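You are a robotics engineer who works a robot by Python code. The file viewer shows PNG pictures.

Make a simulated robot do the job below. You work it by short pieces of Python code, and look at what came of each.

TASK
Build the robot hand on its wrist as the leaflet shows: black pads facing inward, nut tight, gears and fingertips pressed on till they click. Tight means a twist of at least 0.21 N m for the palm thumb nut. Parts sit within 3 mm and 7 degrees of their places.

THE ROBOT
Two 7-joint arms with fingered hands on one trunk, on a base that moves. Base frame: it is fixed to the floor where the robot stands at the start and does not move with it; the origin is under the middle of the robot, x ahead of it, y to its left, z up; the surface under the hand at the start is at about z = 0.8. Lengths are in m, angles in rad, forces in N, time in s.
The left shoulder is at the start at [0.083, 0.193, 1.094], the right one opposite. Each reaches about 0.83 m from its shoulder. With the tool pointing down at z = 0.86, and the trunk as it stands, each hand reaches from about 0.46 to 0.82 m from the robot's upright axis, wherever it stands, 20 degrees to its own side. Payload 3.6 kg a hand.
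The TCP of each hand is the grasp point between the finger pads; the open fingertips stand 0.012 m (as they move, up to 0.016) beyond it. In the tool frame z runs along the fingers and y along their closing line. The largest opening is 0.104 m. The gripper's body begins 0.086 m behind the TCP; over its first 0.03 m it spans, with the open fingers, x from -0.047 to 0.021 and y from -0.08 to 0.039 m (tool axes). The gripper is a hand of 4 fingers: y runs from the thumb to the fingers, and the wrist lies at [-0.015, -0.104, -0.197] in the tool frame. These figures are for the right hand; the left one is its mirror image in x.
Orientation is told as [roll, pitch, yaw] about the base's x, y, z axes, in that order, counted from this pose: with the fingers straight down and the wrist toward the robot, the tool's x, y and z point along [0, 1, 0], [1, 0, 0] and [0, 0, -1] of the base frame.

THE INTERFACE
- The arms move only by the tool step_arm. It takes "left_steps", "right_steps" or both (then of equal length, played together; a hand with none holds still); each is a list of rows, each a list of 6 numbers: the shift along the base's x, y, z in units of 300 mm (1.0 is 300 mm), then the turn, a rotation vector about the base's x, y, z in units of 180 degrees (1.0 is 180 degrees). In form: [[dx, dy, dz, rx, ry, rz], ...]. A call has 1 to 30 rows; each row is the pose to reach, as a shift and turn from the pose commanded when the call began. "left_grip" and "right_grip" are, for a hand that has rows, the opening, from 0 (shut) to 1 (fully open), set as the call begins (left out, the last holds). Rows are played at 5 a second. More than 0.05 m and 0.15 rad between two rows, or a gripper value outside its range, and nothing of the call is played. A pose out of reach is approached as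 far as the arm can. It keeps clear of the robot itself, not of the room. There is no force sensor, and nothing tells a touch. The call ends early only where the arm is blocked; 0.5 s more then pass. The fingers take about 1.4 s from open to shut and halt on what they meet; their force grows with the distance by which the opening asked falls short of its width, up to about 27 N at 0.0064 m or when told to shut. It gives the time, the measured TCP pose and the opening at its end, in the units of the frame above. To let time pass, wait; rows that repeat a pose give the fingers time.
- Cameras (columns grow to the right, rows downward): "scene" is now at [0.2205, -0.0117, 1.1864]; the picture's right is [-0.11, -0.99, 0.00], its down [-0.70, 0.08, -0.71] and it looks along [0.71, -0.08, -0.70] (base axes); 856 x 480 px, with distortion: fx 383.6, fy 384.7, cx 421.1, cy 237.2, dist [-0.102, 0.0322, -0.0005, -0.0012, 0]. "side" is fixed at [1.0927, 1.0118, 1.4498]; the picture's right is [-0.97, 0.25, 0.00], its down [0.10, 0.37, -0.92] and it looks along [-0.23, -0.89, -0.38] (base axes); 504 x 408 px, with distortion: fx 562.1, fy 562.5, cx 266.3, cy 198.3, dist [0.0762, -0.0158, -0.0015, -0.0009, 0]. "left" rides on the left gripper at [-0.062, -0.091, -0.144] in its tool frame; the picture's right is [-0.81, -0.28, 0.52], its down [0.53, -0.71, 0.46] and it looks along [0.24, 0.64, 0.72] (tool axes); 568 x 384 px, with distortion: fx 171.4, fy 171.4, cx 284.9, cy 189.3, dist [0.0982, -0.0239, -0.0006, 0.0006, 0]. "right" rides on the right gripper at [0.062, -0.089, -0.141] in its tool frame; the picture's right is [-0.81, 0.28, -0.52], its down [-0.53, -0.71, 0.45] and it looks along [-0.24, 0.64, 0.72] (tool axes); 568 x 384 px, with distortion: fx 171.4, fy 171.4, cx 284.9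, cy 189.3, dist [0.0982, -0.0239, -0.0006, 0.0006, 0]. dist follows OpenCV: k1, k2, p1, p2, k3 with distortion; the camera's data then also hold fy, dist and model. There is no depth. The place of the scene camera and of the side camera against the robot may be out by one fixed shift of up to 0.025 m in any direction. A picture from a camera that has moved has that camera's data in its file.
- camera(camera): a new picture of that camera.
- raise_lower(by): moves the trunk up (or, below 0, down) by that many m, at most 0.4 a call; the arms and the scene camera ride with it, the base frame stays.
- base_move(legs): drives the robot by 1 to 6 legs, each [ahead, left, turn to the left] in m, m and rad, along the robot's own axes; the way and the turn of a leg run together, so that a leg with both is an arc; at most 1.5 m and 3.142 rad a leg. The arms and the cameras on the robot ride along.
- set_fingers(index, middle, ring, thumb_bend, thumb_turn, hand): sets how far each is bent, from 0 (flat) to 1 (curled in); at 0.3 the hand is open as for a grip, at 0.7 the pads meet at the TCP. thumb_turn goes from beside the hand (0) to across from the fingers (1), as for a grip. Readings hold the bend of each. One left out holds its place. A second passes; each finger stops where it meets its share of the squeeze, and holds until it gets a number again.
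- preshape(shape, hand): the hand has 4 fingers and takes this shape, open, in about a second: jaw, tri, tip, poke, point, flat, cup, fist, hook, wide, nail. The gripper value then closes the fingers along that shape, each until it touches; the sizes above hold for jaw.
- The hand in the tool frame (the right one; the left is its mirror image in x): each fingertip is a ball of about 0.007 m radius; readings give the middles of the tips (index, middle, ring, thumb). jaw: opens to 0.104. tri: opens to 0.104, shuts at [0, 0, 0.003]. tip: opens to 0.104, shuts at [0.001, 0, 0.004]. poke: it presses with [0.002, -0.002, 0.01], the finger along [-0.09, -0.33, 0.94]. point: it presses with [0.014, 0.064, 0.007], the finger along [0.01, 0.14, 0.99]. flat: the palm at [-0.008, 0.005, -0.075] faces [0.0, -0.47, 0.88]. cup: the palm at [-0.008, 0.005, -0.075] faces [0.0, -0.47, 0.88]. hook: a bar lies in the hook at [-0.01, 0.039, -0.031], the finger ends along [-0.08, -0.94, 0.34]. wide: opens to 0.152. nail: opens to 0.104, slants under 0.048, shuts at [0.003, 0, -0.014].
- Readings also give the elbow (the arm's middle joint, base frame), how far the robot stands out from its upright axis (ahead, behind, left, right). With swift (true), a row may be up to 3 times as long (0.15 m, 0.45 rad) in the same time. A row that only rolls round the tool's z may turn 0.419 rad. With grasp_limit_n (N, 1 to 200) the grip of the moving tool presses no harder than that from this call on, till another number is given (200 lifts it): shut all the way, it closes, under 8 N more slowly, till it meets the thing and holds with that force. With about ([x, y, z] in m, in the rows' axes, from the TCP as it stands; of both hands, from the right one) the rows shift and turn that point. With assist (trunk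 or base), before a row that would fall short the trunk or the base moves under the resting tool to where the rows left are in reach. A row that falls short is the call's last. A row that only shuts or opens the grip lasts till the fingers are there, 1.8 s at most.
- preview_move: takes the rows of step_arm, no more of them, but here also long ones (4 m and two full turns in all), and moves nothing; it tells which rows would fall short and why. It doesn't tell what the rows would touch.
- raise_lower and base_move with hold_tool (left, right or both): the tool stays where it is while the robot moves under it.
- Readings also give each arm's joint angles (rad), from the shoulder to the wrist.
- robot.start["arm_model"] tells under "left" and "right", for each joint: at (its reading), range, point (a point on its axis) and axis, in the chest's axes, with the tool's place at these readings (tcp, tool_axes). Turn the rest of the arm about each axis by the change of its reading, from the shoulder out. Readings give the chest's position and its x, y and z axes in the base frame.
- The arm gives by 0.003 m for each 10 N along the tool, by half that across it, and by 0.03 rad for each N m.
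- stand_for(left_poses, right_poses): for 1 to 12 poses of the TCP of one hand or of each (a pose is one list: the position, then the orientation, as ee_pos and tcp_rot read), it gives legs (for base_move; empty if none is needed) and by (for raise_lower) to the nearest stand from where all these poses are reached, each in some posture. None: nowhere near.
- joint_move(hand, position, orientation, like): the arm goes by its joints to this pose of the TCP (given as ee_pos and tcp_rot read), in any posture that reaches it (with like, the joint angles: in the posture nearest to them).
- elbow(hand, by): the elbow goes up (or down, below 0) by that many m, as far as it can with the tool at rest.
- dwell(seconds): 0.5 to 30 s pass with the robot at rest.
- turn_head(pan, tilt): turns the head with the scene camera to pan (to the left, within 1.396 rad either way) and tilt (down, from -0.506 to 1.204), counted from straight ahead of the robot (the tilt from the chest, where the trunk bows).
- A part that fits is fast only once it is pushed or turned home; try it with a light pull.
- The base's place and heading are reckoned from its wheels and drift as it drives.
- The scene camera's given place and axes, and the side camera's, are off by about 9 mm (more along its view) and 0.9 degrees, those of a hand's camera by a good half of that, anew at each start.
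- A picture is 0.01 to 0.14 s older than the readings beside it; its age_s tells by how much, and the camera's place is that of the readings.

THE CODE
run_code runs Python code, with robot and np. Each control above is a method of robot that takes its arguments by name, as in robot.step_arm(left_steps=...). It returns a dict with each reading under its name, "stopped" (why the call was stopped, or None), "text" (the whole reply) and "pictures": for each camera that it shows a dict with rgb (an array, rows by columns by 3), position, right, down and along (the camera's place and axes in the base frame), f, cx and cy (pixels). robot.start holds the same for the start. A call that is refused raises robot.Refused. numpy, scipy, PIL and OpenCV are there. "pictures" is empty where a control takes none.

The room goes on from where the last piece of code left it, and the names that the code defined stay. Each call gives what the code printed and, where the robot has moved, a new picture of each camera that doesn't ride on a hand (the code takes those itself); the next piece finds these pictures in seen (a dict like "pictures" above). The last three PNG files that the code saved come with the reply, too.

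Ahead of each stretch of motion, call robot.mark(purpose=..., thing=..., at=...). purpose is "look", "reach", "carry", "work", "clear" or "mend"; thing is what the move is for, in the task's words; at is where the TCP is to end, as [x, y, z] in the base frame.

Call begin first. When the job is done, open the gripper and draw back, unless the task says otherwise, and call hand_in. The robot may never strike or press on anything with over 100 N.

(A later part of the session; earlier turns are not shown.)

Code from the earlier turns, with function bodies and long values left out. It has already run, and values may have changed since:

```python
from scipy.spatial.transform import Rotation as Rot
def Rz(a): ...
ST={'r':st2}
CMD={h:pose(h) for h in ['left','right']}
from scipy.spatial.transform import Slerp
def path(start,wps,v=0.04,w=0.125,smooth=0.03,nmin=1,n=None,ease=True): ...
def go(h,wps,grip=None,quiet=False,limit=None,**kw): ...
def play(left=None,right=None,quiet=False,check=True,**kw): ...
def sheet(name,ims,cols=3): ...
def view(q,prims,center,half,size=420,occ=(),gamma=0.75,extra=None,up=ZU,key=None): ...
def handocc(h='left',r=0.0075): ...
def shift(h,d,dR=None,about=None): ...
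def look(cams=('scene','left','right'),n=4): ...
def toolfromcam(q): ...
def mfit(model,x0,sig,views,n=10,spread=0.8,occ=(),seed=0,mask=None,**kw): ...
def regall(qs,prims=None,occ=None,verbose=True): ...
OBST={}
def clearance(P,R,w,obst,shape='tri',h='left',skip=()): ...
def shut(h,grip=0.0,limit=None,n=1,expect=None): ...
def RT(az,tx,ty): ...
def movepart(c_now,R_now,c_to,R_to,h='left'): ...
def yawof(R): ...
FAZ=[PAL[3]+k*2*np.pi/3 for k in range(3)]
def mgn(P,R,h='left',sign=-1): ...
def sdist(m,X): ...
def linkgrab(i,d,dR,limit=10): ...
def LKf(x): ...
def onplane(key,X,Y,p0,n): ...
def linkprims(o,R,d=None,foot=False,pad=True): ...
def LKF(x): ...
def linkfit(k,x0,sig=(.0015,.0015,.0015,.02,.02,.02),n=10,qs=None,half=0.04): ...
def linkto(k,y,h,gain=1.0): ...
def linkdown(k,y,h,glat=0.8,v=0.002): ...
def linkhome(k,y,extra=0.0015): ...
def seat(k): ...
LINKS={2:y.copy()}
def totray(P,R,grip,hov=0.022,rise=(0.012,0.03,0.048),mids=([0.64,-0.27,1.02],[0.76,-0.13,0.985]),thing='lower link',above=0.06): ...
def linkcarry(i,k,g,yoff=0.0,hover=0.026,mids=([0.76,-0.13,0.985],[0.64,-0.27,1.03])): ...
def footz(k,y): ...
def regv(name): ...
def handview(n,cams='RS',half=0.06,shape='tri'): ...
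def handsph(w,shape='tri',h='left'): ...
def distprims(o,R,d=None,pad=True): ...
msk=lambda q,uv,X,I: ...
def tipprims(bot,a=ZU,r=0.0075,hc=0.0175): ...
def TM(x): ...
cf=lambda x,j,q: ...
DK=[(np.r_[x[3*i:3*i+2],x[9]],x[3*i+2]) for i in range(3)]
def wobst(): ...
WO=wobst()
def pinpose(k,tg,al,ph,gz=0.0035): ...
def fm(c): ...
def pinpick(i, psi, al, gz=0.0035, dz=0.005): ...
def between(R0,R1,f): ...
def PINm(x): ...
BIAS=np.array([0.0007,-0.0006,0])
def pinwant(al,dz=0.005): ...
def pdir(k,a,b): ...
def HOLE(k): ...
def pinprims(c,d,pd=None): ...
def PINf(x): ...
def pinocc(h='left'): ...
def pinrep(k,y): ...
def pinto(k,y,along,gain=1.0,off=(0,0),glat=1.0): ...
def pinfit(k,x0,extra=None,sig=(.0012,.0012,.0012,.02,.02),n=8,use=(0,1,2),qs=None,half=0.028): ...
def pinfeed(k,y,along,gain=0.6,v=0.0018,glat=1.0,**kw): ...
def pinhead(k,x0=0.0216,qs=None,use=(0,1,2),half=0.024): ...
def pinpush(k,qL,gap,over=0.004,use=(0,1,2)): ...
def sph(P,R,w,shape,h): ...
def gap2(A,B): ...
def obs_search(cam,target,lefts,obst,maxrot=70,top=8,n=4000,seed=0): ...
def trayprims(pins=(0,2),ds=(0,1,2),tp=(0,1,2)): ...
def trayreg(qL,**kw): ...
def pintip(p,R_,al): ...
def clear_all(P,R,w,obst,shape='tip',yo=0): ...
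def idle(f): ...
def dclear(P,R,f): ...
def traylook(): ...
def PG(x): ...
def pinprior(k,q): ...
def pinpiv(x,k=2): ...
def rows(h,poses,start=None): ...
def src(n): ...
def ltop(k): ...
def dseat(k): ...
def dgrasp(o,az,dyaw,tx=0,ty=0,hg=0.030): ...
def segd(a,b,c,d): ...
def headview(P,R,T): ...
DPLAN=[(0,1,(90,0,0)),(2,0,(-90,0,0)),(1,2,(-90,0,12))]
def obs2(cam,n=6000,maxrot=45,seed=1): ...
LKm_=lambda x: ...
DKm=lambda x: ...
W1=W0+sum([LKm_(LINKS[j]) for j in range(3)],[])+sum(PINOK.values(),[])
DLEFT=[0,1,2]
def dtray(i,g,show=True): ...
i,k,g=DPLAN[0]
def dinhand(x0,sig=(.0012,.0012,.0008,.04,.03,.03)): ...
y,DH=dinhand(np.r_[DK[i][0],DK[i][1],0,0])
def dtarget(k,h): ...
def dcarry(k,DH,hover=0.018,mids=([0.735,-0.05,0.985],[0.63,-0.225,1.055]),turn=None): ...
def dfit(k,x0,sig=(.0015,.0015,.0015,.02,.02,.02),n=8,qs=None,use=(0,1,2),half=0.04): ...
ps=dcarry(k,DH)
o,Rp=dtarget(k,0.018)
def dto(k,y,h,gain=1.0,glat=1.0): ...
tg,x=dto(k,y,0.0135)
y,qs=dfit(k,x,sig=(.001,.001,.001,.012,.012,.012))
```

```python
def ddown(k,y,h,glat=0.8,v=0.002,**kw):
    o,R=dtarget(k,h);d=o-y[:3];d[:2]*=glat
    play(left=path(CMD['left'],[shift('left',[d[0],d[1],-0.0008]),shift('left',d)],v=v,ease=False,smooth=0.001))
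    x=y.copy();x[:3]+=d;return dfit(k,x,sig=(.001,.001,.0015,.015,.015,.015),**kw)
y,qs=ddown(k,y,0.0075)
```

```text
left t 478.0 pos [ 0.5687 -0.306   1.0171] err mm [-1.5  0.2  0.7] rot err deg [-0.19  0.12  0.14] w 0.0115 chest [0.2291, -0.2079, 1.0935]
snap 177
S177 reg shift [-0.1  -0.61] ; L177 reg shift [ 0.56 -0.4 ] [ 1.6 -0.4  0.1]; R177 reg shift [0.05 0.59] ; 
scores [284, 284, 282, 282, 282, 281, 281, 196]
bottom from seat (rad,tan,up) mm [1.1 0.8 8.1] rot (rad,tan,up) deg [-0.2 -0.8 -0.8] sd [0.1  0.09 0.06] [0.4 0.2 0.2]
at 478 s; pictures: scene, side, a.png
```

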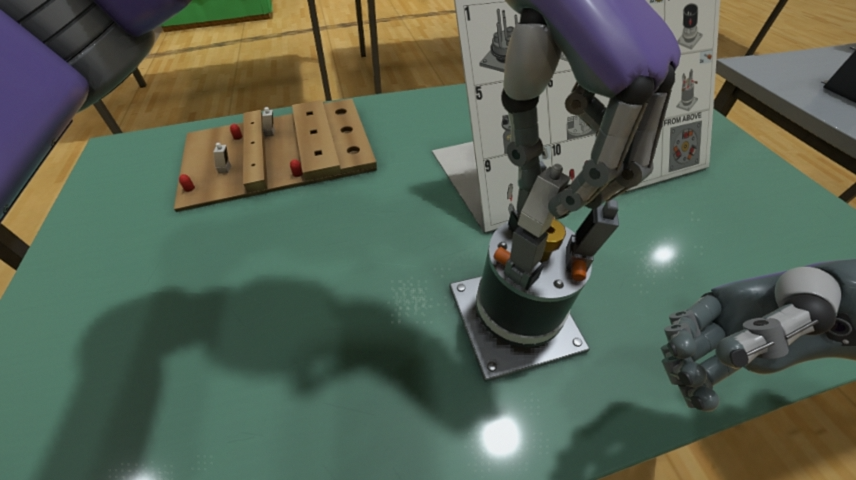

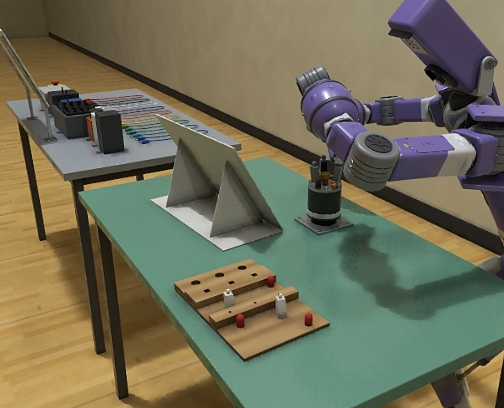

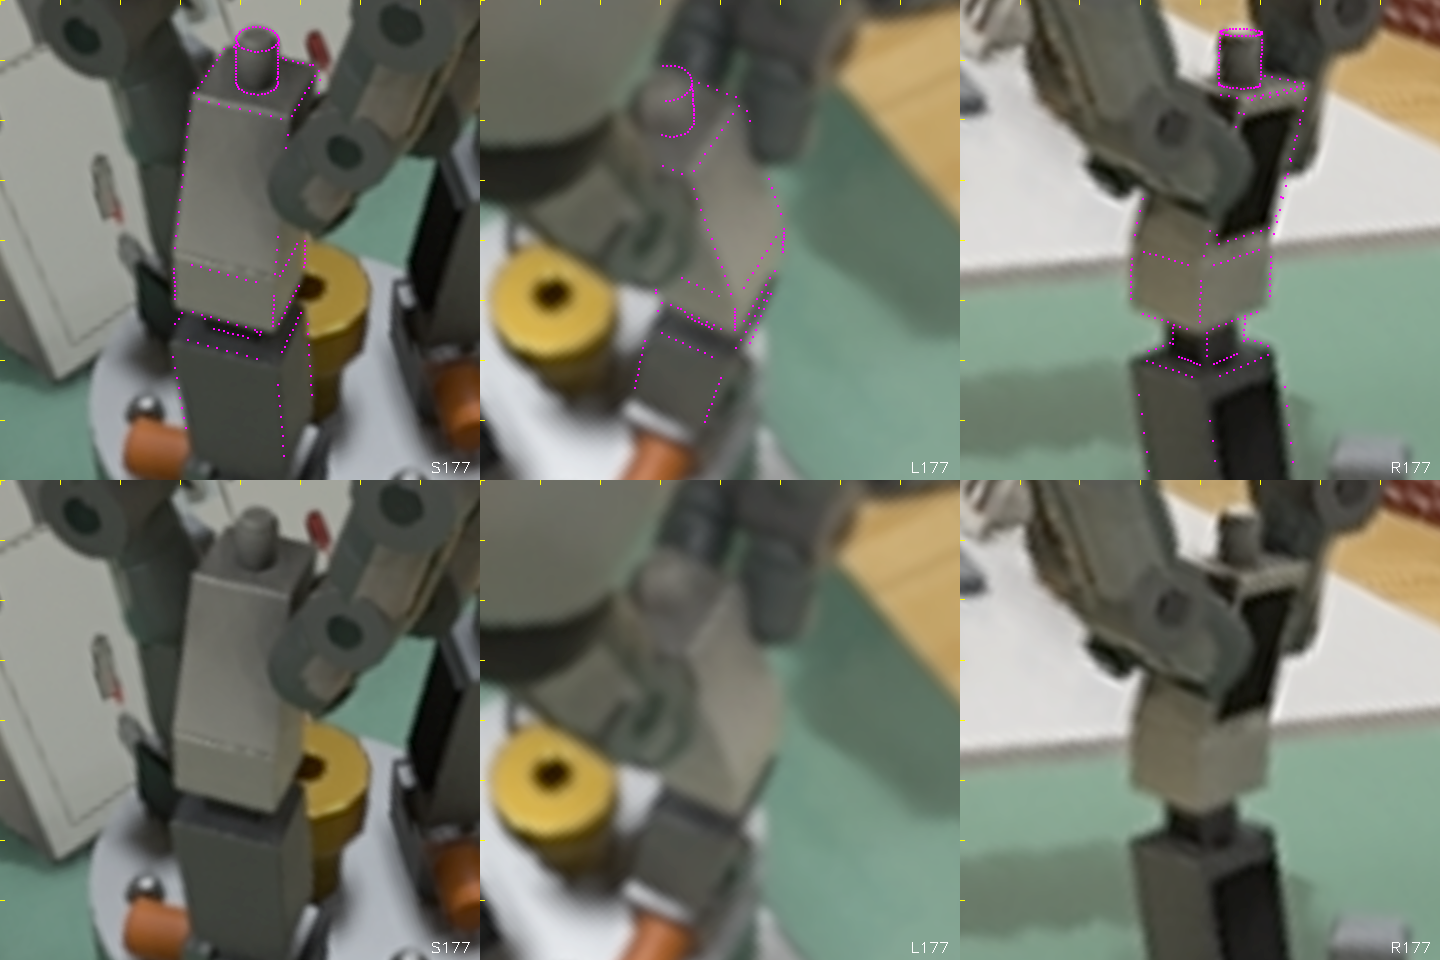

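```python
def dhome(k,y,extra=0.0015,glat=0.5):
    o,R=dtarget(k,-extra);d=o-y[:3];d[:2]*=glat
    play(left=path(CMD['left'],[shift('left',d)],v=0.0025,ease=False))
    x=y.copy();x[:3]+=d+[0,0,extra];return dfit(k,x,sig=(.001,.001,.0015,.015,.015,.015))
y,qs=dhome(k,y);print(ST['r']['left_fingertips'])
```

```text
left t 479.2 pos [ 0.5698 -0.3076  1.0091] err mm [-1.  -1.3  2.3] rot err deg [-0.23  0.07  0.19] w 0.0115 chest [0.2294, -0.2081, 1.0905]
snap 178
S178 reg shift [ 0.09 -1.09] ; L178 reg shift [ 0.1  -0.44] [1.1 0.4 0.4]; R178 reg shift [-0.08  0.37] ; 
scores [305, 305, 305, 304, 303, 303, 273, 233]
bottom from seat (rad,tan,up) mm [-0.   0.4 -0. ] rot (rad,tan,up) deg [ 0.1  0.  -1. ] sd [0.1  0.09 0.06] [0.4 0.2 0.2]
[[-0.008, 0.0121, 0.004], [0.0081, 0.0127, 0.004], [0.0252, -0.0035, -0.0661], [0.0004, -0.0143, 0.0031]]
at 479 s; pictures: scene, side, a.png
```

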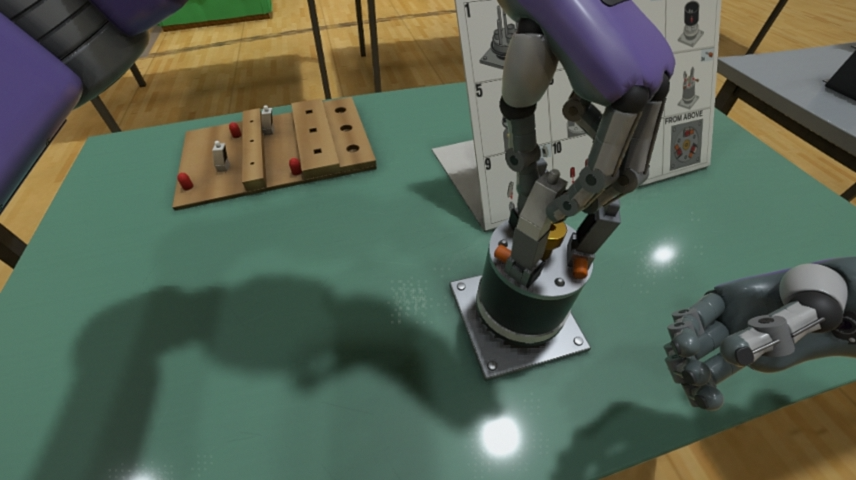

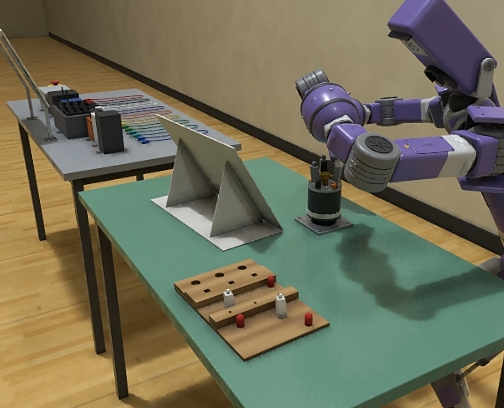

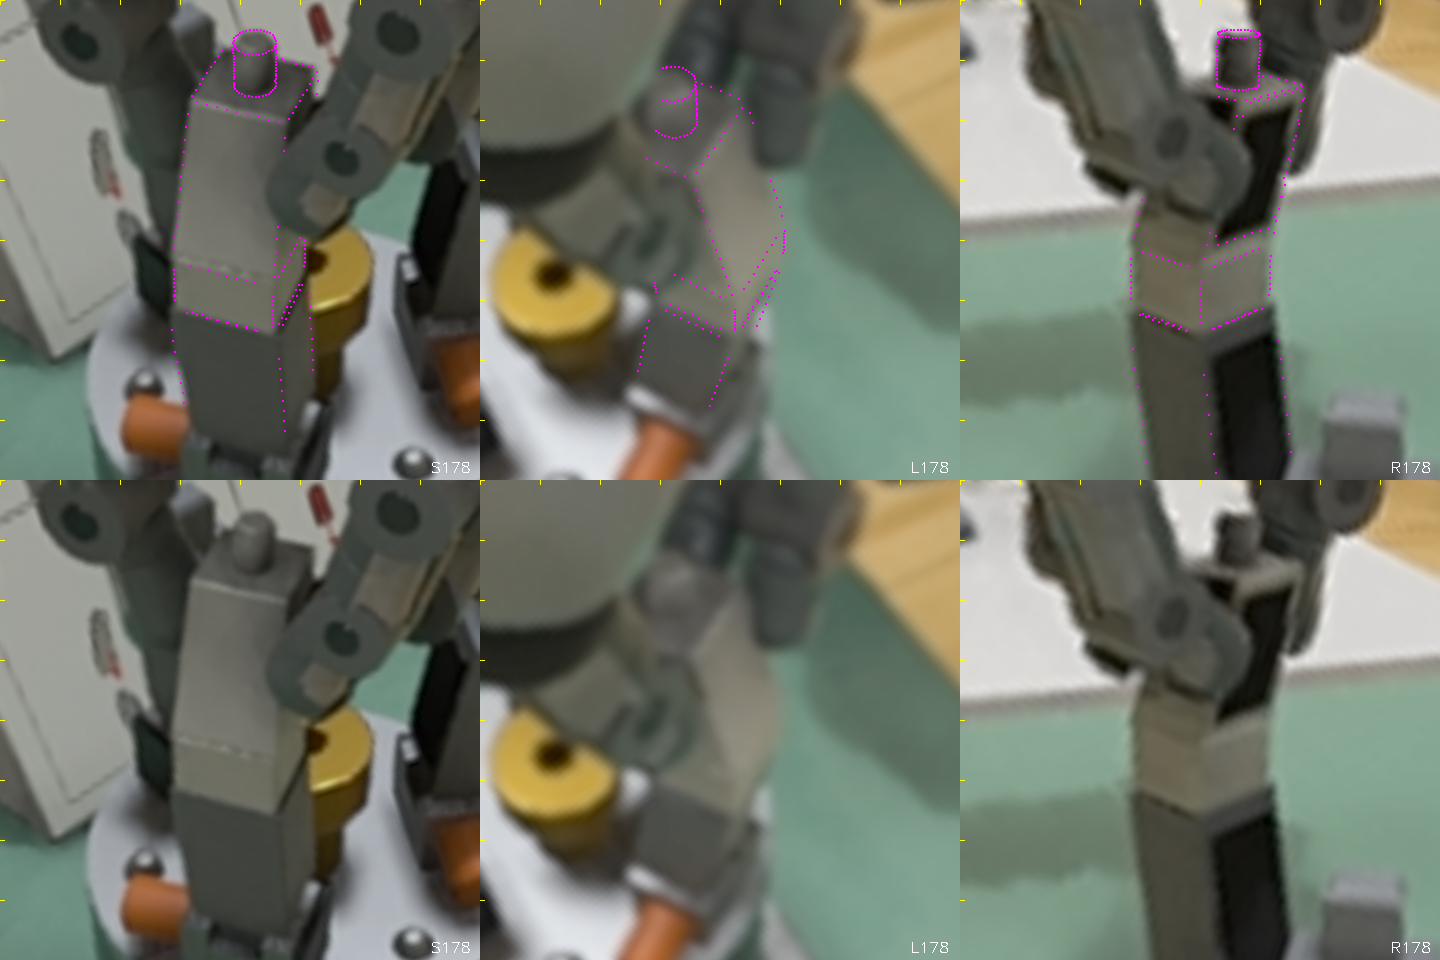

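```python
DPL={};DPL[k]=y.copy();DLEFT.remove(i);OBST.pop('d%d'%(i+1))
solid=lambda pr:[m for m in pr if m['k']!='seg']
WO['dB']=solid(DKm(y))
def release_to(P,R,grip,thing,hov=0.028,rise=(0.008,0.024,0.046),mids=([0.635,-0.235,1.065],[0.77,-0.08,0.985]),above=0.07,w=0.03,dry=False):
    p0,R0=CMD['left'];y0=yawof(R0);y1=yawof(R)
    if y0>100: y0-=360
    sl=Slerp([0,1],Rot.from_matrix([Rz(np.radians(-y0))@R0,Rz(np.radians(-y1))@R]))
    mid=lambda f:Rz(np.radians(y0+(y1-y0)*f))@sl(f).as_matrix()
    up=[(p0+[0,0,z],R0) for z in rise]
    ps=path(up[-1],[(np.array(mids[0]),mid(0.22)),(np.array(mids[1]),mid(0.65)),(P+[0,0,above],R),(P+[0,0,hov],R)],smooth=0.035,w=0.135)
    obs={**WO,**OBST}
    print(len(ps),[fm(clearance(P_,R_,w,obs)) for P_,R_ in up],fm(min(clearance(P_,R_,w,obs) for P_,R_ in ps)),[mgn(P_,R_) for P_,R_ in ps[::3]])
    if dry: return
    robot.mark(purpose='clear',thing=thing[0],at=list(map(float,up[-1][0])))
    play(left=[(p0,R0)]*2+up,left_grip=grip,quiet=True)
    robot.mark(purpose='reach',thing=thing[1],at=list(map(float,P)))
    return play(left=ps)
i,k,g=DPLAN[1];Pg,Rg=dgrasp(*DK[i],*g)
release_to(Pg,Rg,0.28,('white upper link','white upper link'),dry=True)
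```

```text
21 [' 5.9dBB1', ' 9.9dBB1', '24.2dBB1'] 14.7d333 [0.53, 0.54, 0.61, 0.58, 0.62, 0.76, 0.77]
at 479 s; pictures: none, as the robot has not moved
```

```python
release_to(Pg,Rg,0.28,('white upper link','white upper link'))
d,dR=dtray(i,g)
def recheck():
    qS,qR=regall(look(('scene','right'),n=6),occ=sum([DKm(v) for v in DPL.values()],[]))
    for k_ in DPL:
        y_,sd=mfit(DKm,DPL[k_],(.0008,.0008,.0008,.015,.015,.015),[qS,qR],n=5,occ=W1+sum([DKm(v) for j,v in DPL.items() if j!=k_],[]),ws=(2.5,1.5,1.0));DPL[k_]=y_
        Rk=Rz(FAZ[k_]);print('ABC'[k_],'bottom from nominal',(Rk.T@(y_[:3]-dseat(k_))*1000).round(1),'rot',np.degrees(Rk.T@Rot.from_matrix(RT(*y_[3:])@Rk.T).as_rotvec()).round(1))
    return qS,qR
qS,qR=recheck()
```

```text
21 [' 5.9dBB1', ' 9.9dBB1', '24.2dBB1'] 14.7d333 [0.53, 0.54, 0.61, 0.58, 0.62, 0.76, 0.77]
left t 486.1 pos [0.9297 0.0414 0.868 ] err mm [-2.5 -1.2 -0.9] rot err deg [ 0.13 -0.09 -0.32] w 0.0302 chest [0.2287, -0.2075, 1.0927]
snap 179
tray reg 262 [-1.2 -1.7 -1.7] tool shift [-1.5 -1.6 -1.7]
scores [139, 139, 138, 136, 133]
link [0.9315 0.0477 0.8072] [100.4  -0.    0.1] goal in tool mm [ 1.6  2.2 28.2] by readings [ 0.8  3.  27.3] rot [-0.3 -0.1 -0.7]
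snap 180
S180 reg shift [-0.06 -0.85] ; R180 reg shift [-0.04  0.46] ; 
scores [276, 276, 275, 275, 274]
B bottom from nominal [-0.7  0.1  0.3] rot [ 0.5  0.6 -0.4]
at 486 s; pictures: scene, side, a.png
```

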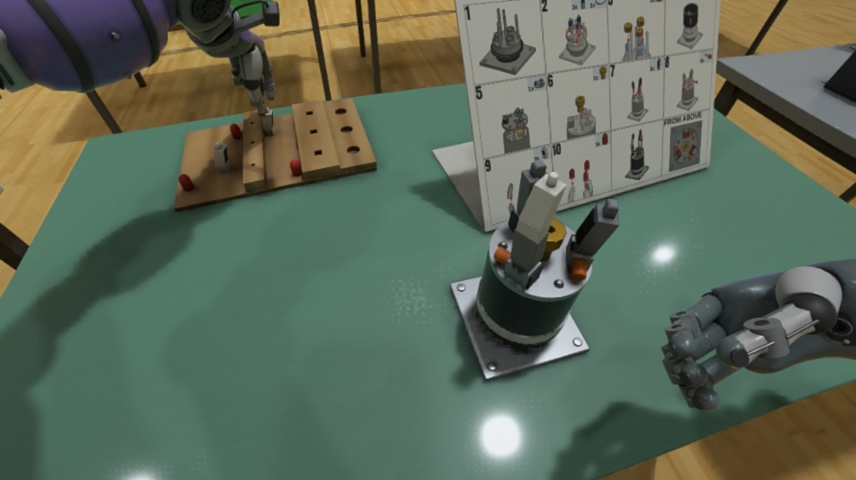

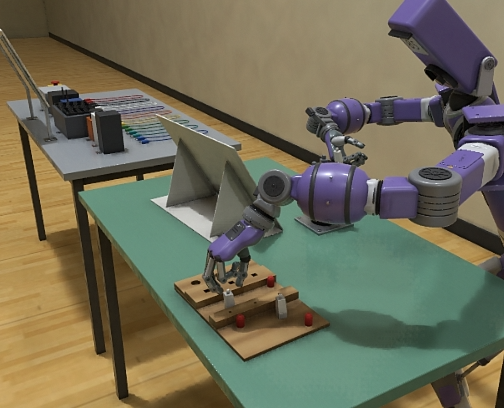

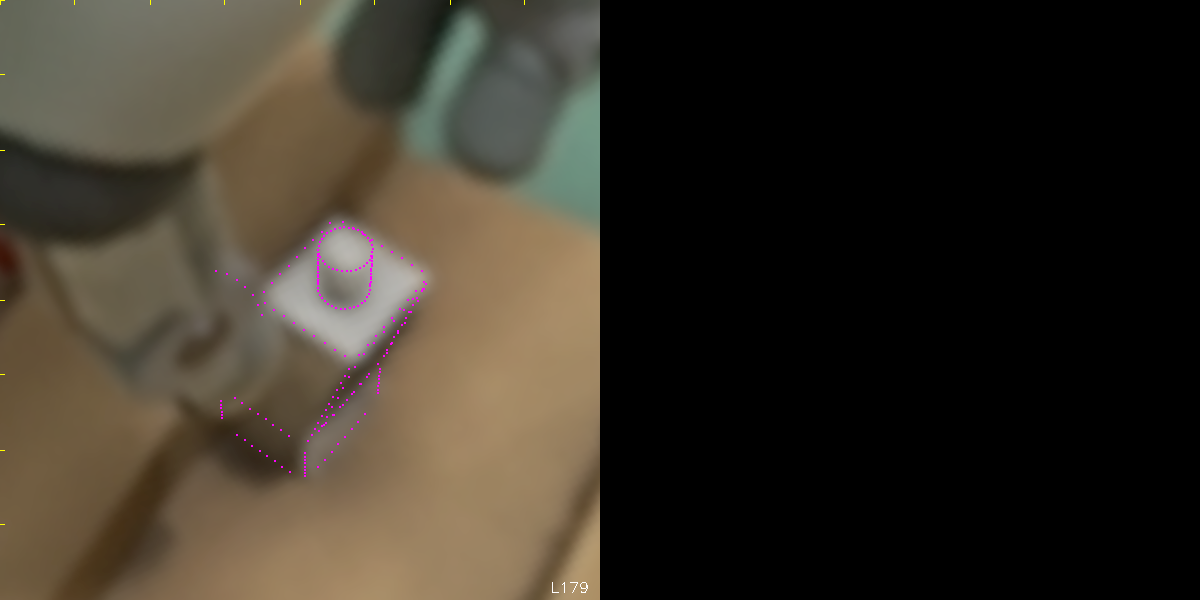

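```python
def ddescend(d,dR):
    return go('left',[shift('left',[d[0]*0.7,d[1]*0.7,d[2]*0.3],dR),shift('left',d,dR)],v=0.009)
d[2]+=0.0005
ddescend(d,dR)
d,dR=dtray(i,g)
```

```text
left t 487.3 pos [0.9324 0.0443 0.8407] err mm [-1.6 -0.2 -0.5] rot err deg [-0.04  0.05 -0.06] w 0.0302 chest [0.2288, -0.2075, 1.0927]
snap 181
tray reg 231 [-0.1 -0.4  0.1] tool shift [-0.4 -0.3  0. ]
scores [134, 133, 131, 131, 127]
link [0.9317 0.0478 0.8071] [100.   -0.1  -0.1] goal in tool mm [ 0.1 -0.1  0.8] by readings [-1.4 -0.1  0.1] rot [ 0.4 -0.  -0.6]
at 487 s; pictures: scene, side, a.png
```

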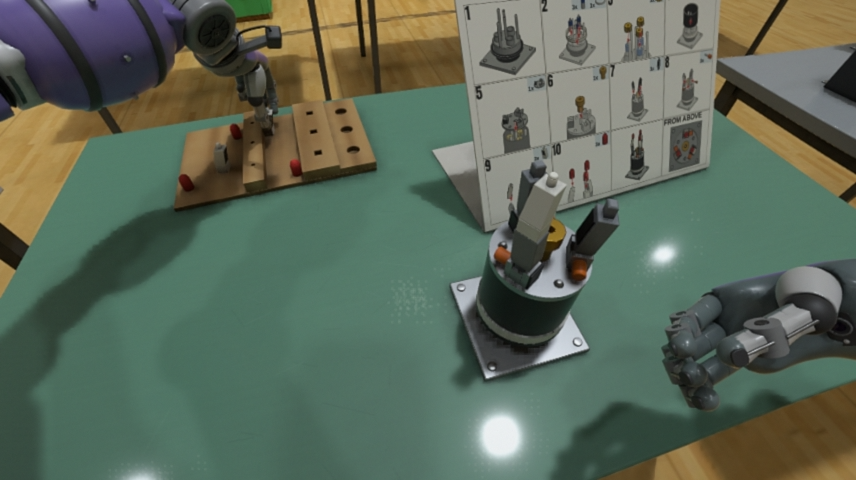

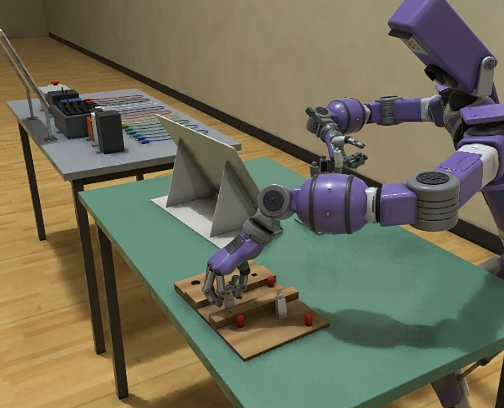

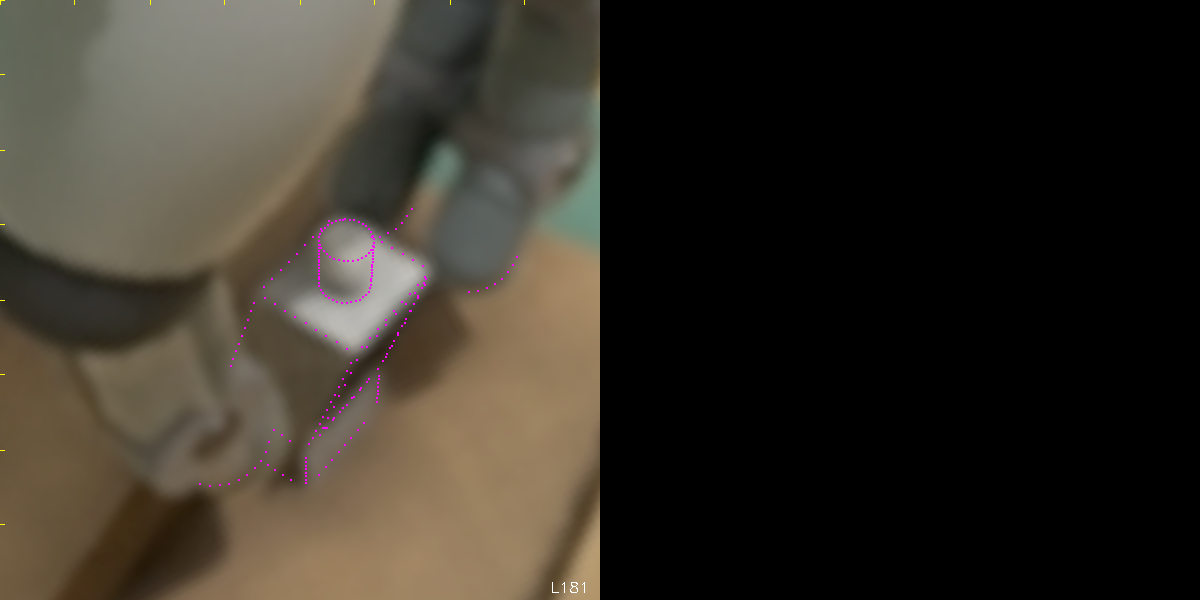

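```python
shut('left',0.0,10,expect=0.02)
y,DH=dinhand(np.r_[0.9317,0.0478,0.8073,np.radians(100.2),0,0])
def prepivot(DH,deg=2.5):
    gp=np.array([0,0,0.0035]);Q=Rot.from_rotvec(DH[1][:,1]*np.radians(deg)).as_matrix();return gp+Q@(DH[0]-gp),Q@DH[1]
ps=dcarry(k,prepivot(DH),mids=([0.83,-0.06,0.99],[0.685,-0.235,1.06]))
assert 0.009<ST['r']['left_grip_width']<0.017 and np.abs(np.degrees(y[4:])).max()<4
play(left=ps)
o,Rp=dtarget(k,0.018)
W1=W1+DKm(DPL[1]);WO['dB']=solid(DKm(DPL[1]))
y,qs=dfit(k,np.r_[o,LINKS[k][3:]])
```

```text
left t 488.8 pos [0.9322 0.0445 0.8409] err mm [-1.8 -0.  -0.3] rot err deg [-0.04  0.05 -0.06] w 0.0138 chest [0.2287, -0.2075, 1.0927]
[[-0.009, 0.0121, 0.0034], [0.0082, 0.0129, 0.0042], [0.0253, -0.0071, -0.0607], [-0.0001, -0.0139, 0.0019]]
snap 182
scores [134, 134, 134, 133, 132, 73]
link [0.933  0.0482 0.807 ] [99.2  0.3  0.2] in tool [ 4.4  1.5 34.6]
19 hand 30.5dBB3 part 13.3 margin [0.95, 0.85, 0.72, 0.58, 0.53, 0.49, 0.45]
left t 493.1 pos [ 0.6246 -0.3215  1.0274] err mm [-1.1 -2.7 -1.1] rot err deg [-0.02 -0.02  0.1 ] w 0.0102 chest [0.2289, -0.2078, 1.0904]
snap 183
S183 reg shift [ 0.14 -1.11] ; L183 reg shift [-0.45 -0.58] [0.1 1.8 1. ]; R183 reg shift [-0.19  0.01] ; 
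scores [152, 130, 115, 114, 109, 109, 104, 98]
bottom from seat (rad,tan,up) mm [-2.4 -0.7 19.4] rot (rad,tan,up) deg [-3.3  0.4  2.7] sd [0.11 0.12 0.08] [0.6 0.2 0.2]
at 493 s; pictures: scene, side, a.png
```

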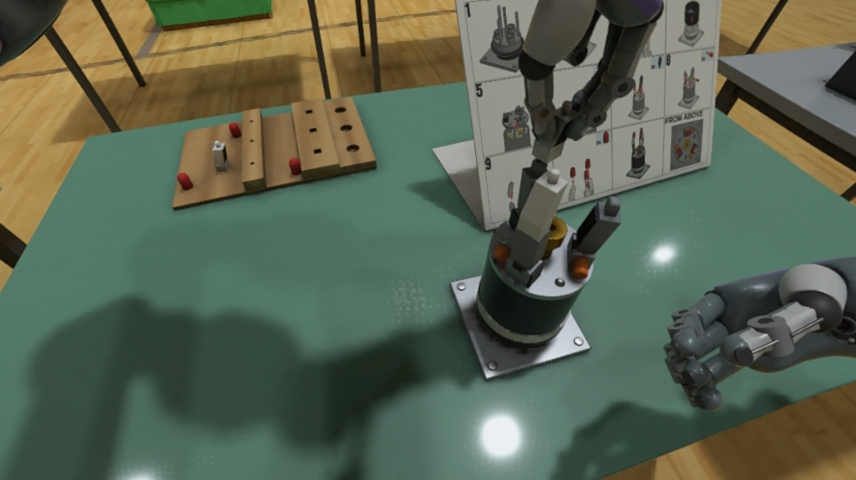

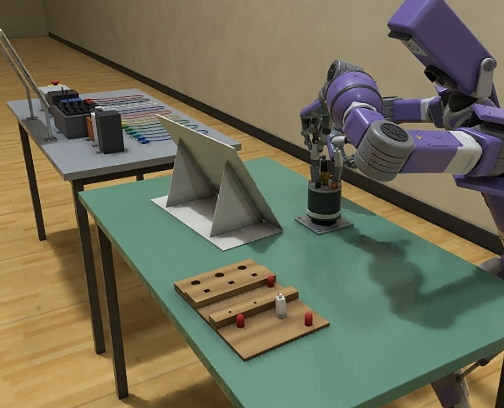

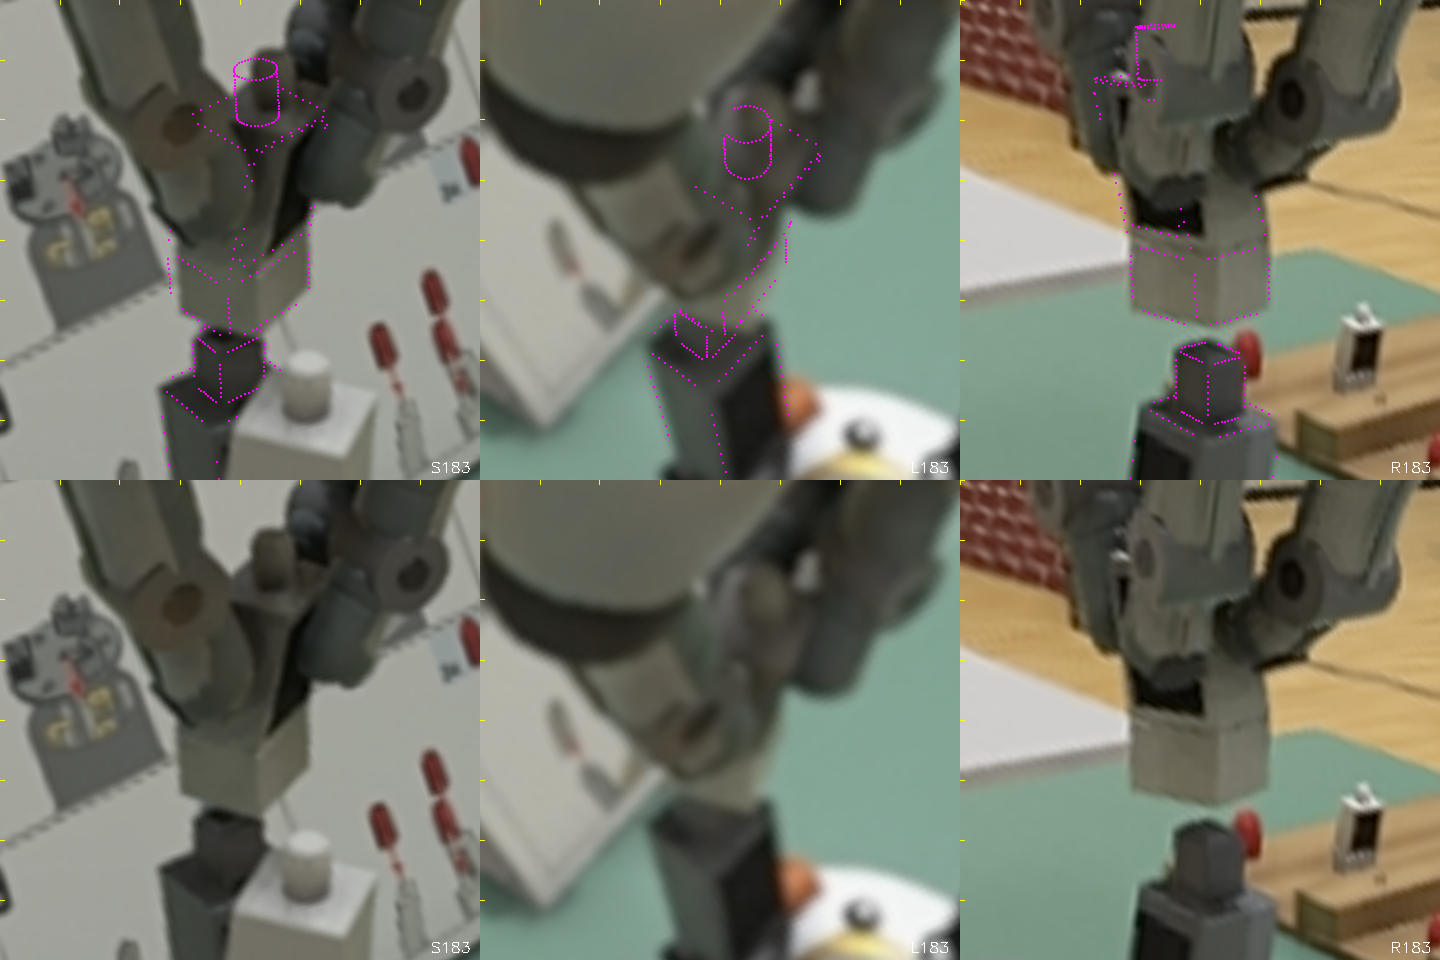

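```python
print(ST['r']['left_fingertips'])
x0=y.copy();x0[3]=FAZ[k]+np.radians(22);x0[4:]=0
y,qs=dfit(k,x0,sig=(.0015,.0015,.001,.12,.04,.04),n=14,qs=qs)
```

```text
[[-0.0092, 0.0087, 0.0028], [0.0102, 0.013, 0.0043], [0.025, -0.0035, -0.0654], [-0.0021, -0.0128, 0.0037]]
scores [286, 286, 286, 285, 285, 285, 285, 285, 284, 165, 156, 149, 148, 147]
bottom from seat (rad,tan,up) mm [-3.1 -1.4 19.6] rot (rad,tan,up) deg [-1.5  1.9 21.1] sd [0.08 0.09 0.07] [0.4 0.2 0.2]
at 493 s; pictures: a.png
```

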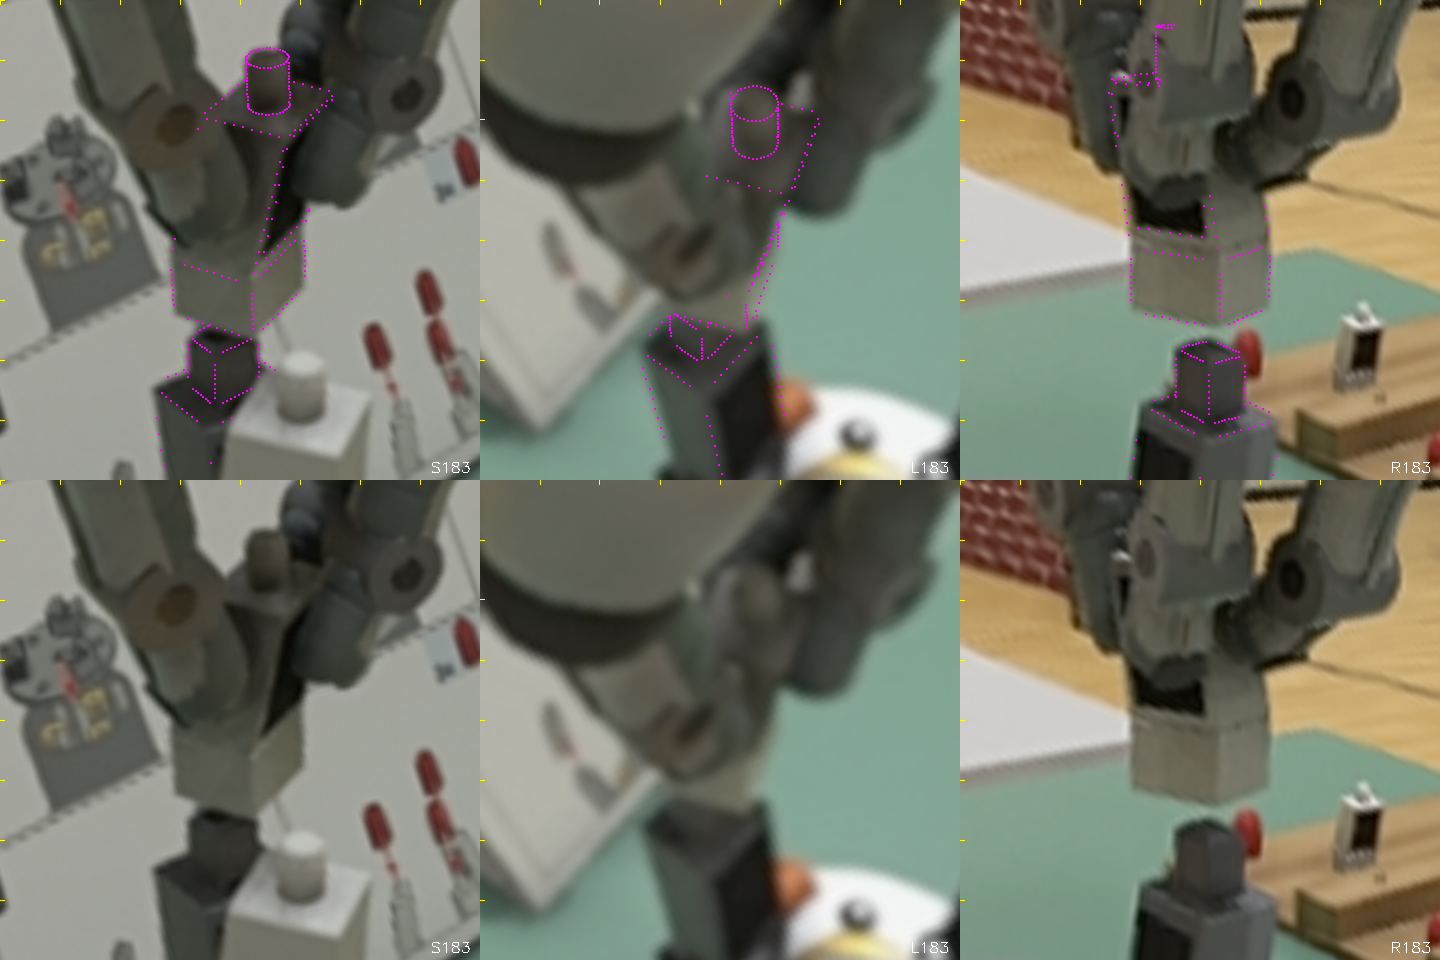

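```python
tg,x=dto(k,y,0.0135)
print(fm(clearance(*tg,0.012,WO)),fm(clearance(tg[0]-[0,0,0.014],tg[1],0.03,WO)),mgn(*tg))
go('left',[tg],v=0.003,w=0.11)
print(ST['r']['left_fingertips'])
y,qs=dfit(k,x,sig=(.001,.001,.001,.05,.02,.02),n=10)
```

```text
24.1li00 16.8li00 0.57
left t 494.6 pos [ 0.6265 -0.3178  1.0224] err mm [-1.5 -1.1 -0. ] rot err deg [-0.2   0.01 -0.27] w 0.0104 chest [0.2287, -0.2084, 1.0936]
[[-0.0085, 0.008, 0.0032], [0.0102, 0.013, 0.0043], [0.025, -0.0035, -0.0654], [-0.001, -0.0133, 0.0021]]
snap 184
S184 reg shift [-0.19 -0.49] ; L184 reg shift [ 0.3  -0.18] [ 1.1  0.7 -0.2]; R184 reg shift [0.04 0.7 ] ; 
scores [219, 219, 219, 219, 218, 166, 165, 162, 160, 140]
bottom from seat (rad,tan,up) mm [ 0.7  1.1 14.5] rot (rad,tan,up) deg [ 0.6  1.4 -2.4] sd [0.09 0.1  0.09] [0.5 0.2 0.2]
at 495 s; pictures: scene, side, a.png
```

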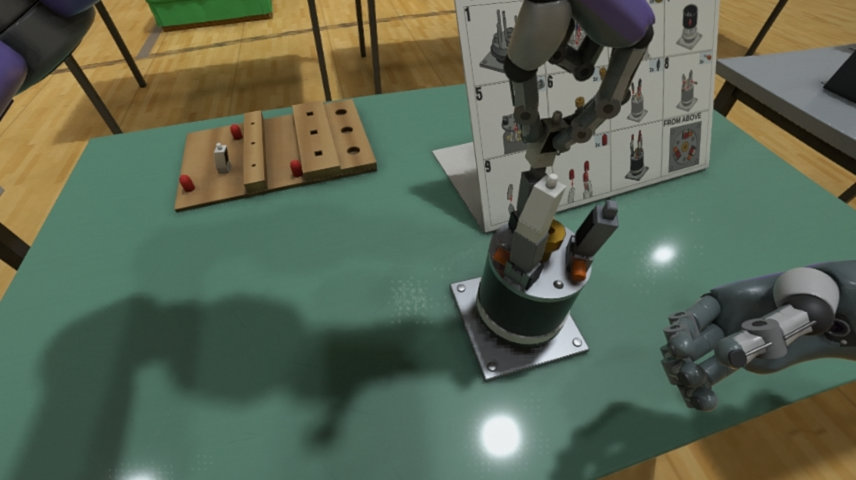

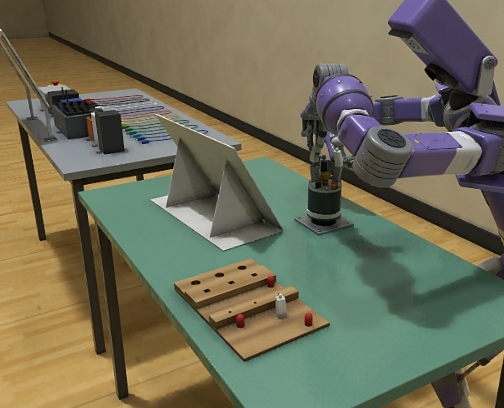

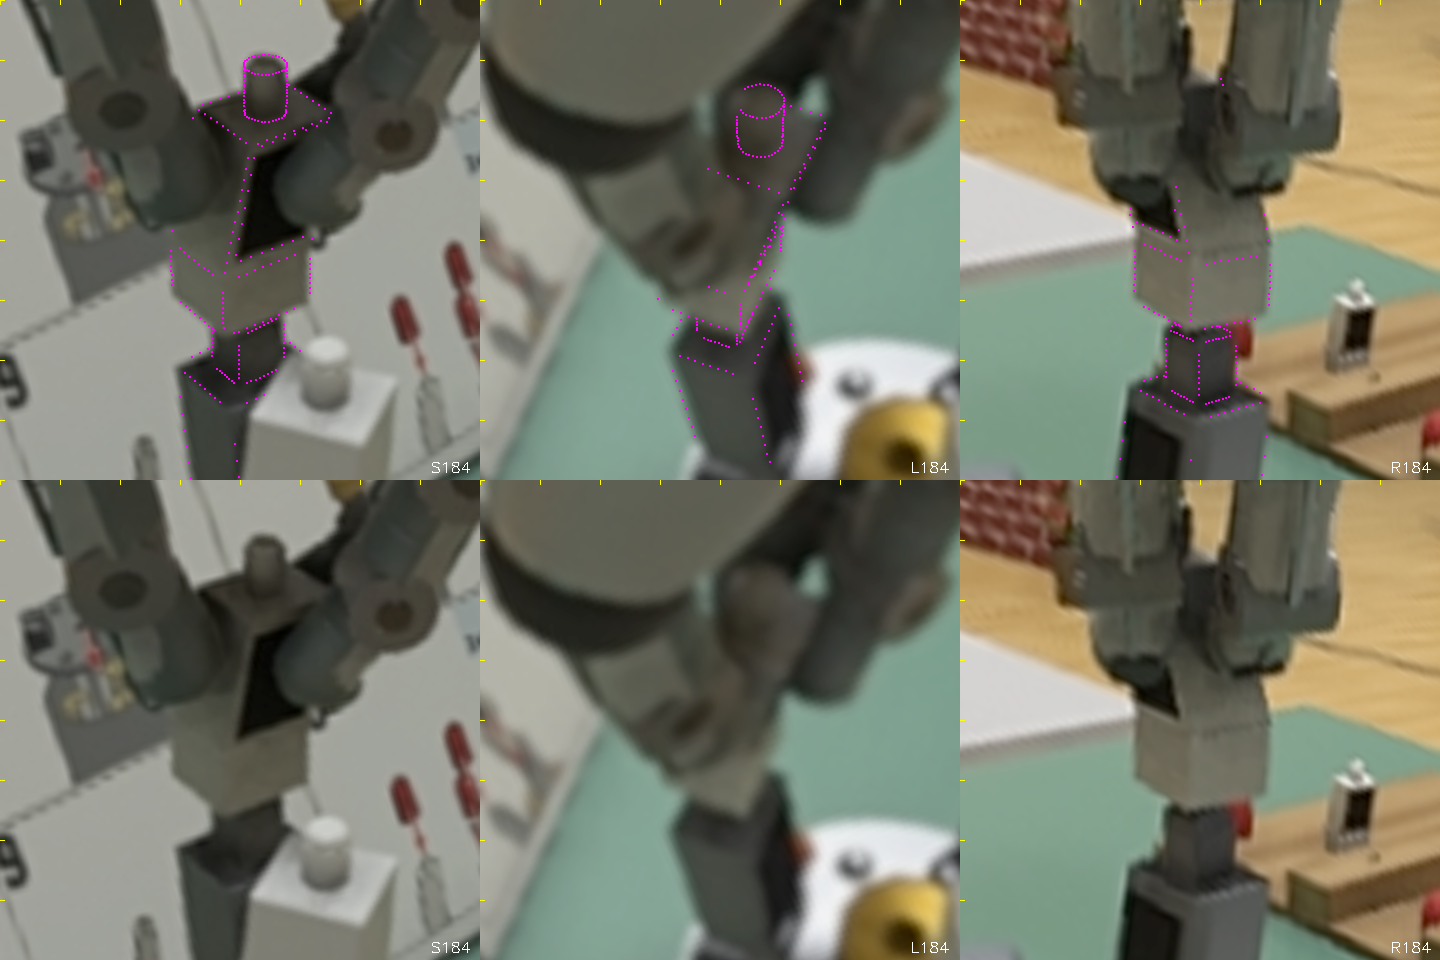

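```python
def ddown2(k,y,h,gain=0.9,glat=0.85,v=0.002,**kw):
    h0=(y[2]-ltop(k)[2])
    t1,_=dto(k,y,h0-0.0008,gain,glat);t2,x=dto(k,y,h,gain,glat)
    play(left=[t1]+path(t1,[t2],v=v,ease=False))
    return dfit(k,x,sig=(.001,.001,.0015,.03,.02,.02),**kw)
y,qs=ddown2(k,y,0.0075);print(ST['r']['left_fingertips'])
```

```text
left t 496.1 pos [ 0.6242 -0.3192  1.0136] err mm [-2.7 -1.4 -1.8] rot err deg [-0.1   0.26 -0.  ] w 0.0092 chest [0.2287, -0.2085, 1.0936]
snap 185
S185 reg shift [-0.18 -0.59] ; L185 reg shift [ 0.65 -0.39] [1.  1.1 0.7]; R185 reg shift [0.12 0.62] ; 
scores [206, 205, 203, 203, 202, 202, 201, 132]
bottom from seat (rad,tan,up) mm [-0.2  0.1  6. ] rot (rad,tan,up) deg [ 1.3  1.  -1.6] sd [0.09 0.1  0.1 ] [0.5 0.2 0.2]
[[-0.008, 0.008, 0.0034], [0.0087, 0.0123, 0.0044], [0.025, -0.0035, -0.0654], [-0.0001, -0.0127, 0.0034]]
at 496 s; pictures: scene, side, a.png
```

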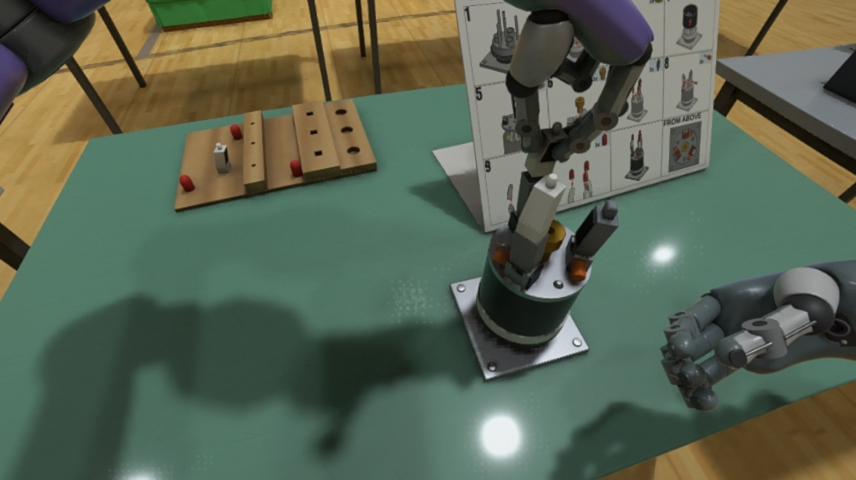

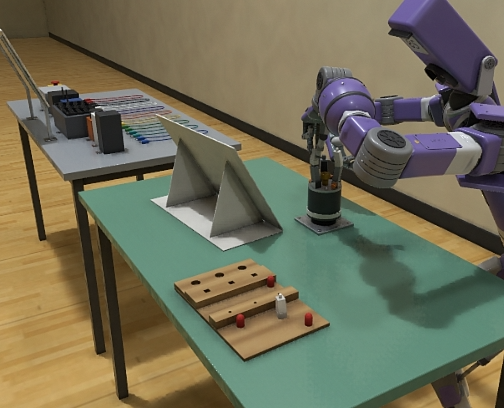

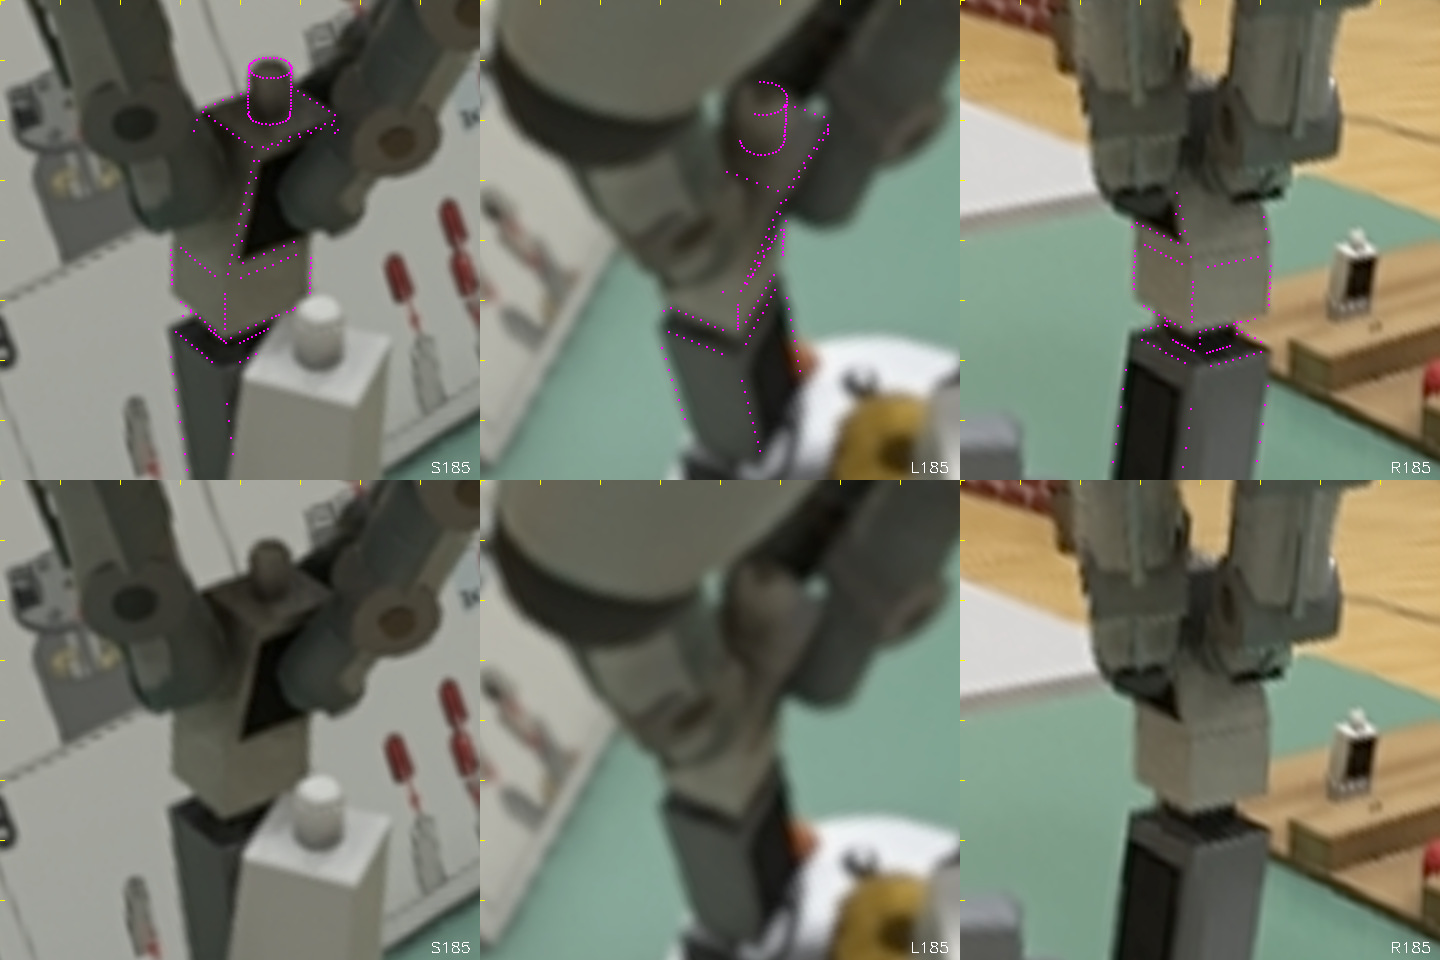

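```python
y,qs=dhome(k,y,extra=0.001);print(ST['r']['left_fingertips'])
```

```text
left t 497.0 pos [ 0.6264 -0.318   1.0089] err mm [-0.6 -0.2  0.5] rot err deg [-0.16  0.26 -0.  ] w 0.0092 chest [0.2287, -0.2085, 1.0936]
snap 186
S186 reg shift [-0.25 -0.52] ; L186 reg shift [-0.43 -0.1 ] [ 0.1  0.9 -0.2]; R186 reg shift [0.13 0.64] ; 
scores [197, 197, 196, 196, 195, 195, 194, 115]
bottom from seat (rad,tan,up) mm [1.  0.6 0.5] rot (rad,tan,up) deg [ 0.2  0.7 -1.9] sd [0.1 0.1 0.1] [0.4 0.2 0.2]
[[-0.008, 0.008, 0.0034], [0.0087, 0.0123, 0.0044], [0.025, -0.0035, -0.0654], [-0.0001, -0.0127, 0.0034]]
at 497 s; pictures: scene, side, a.png
```

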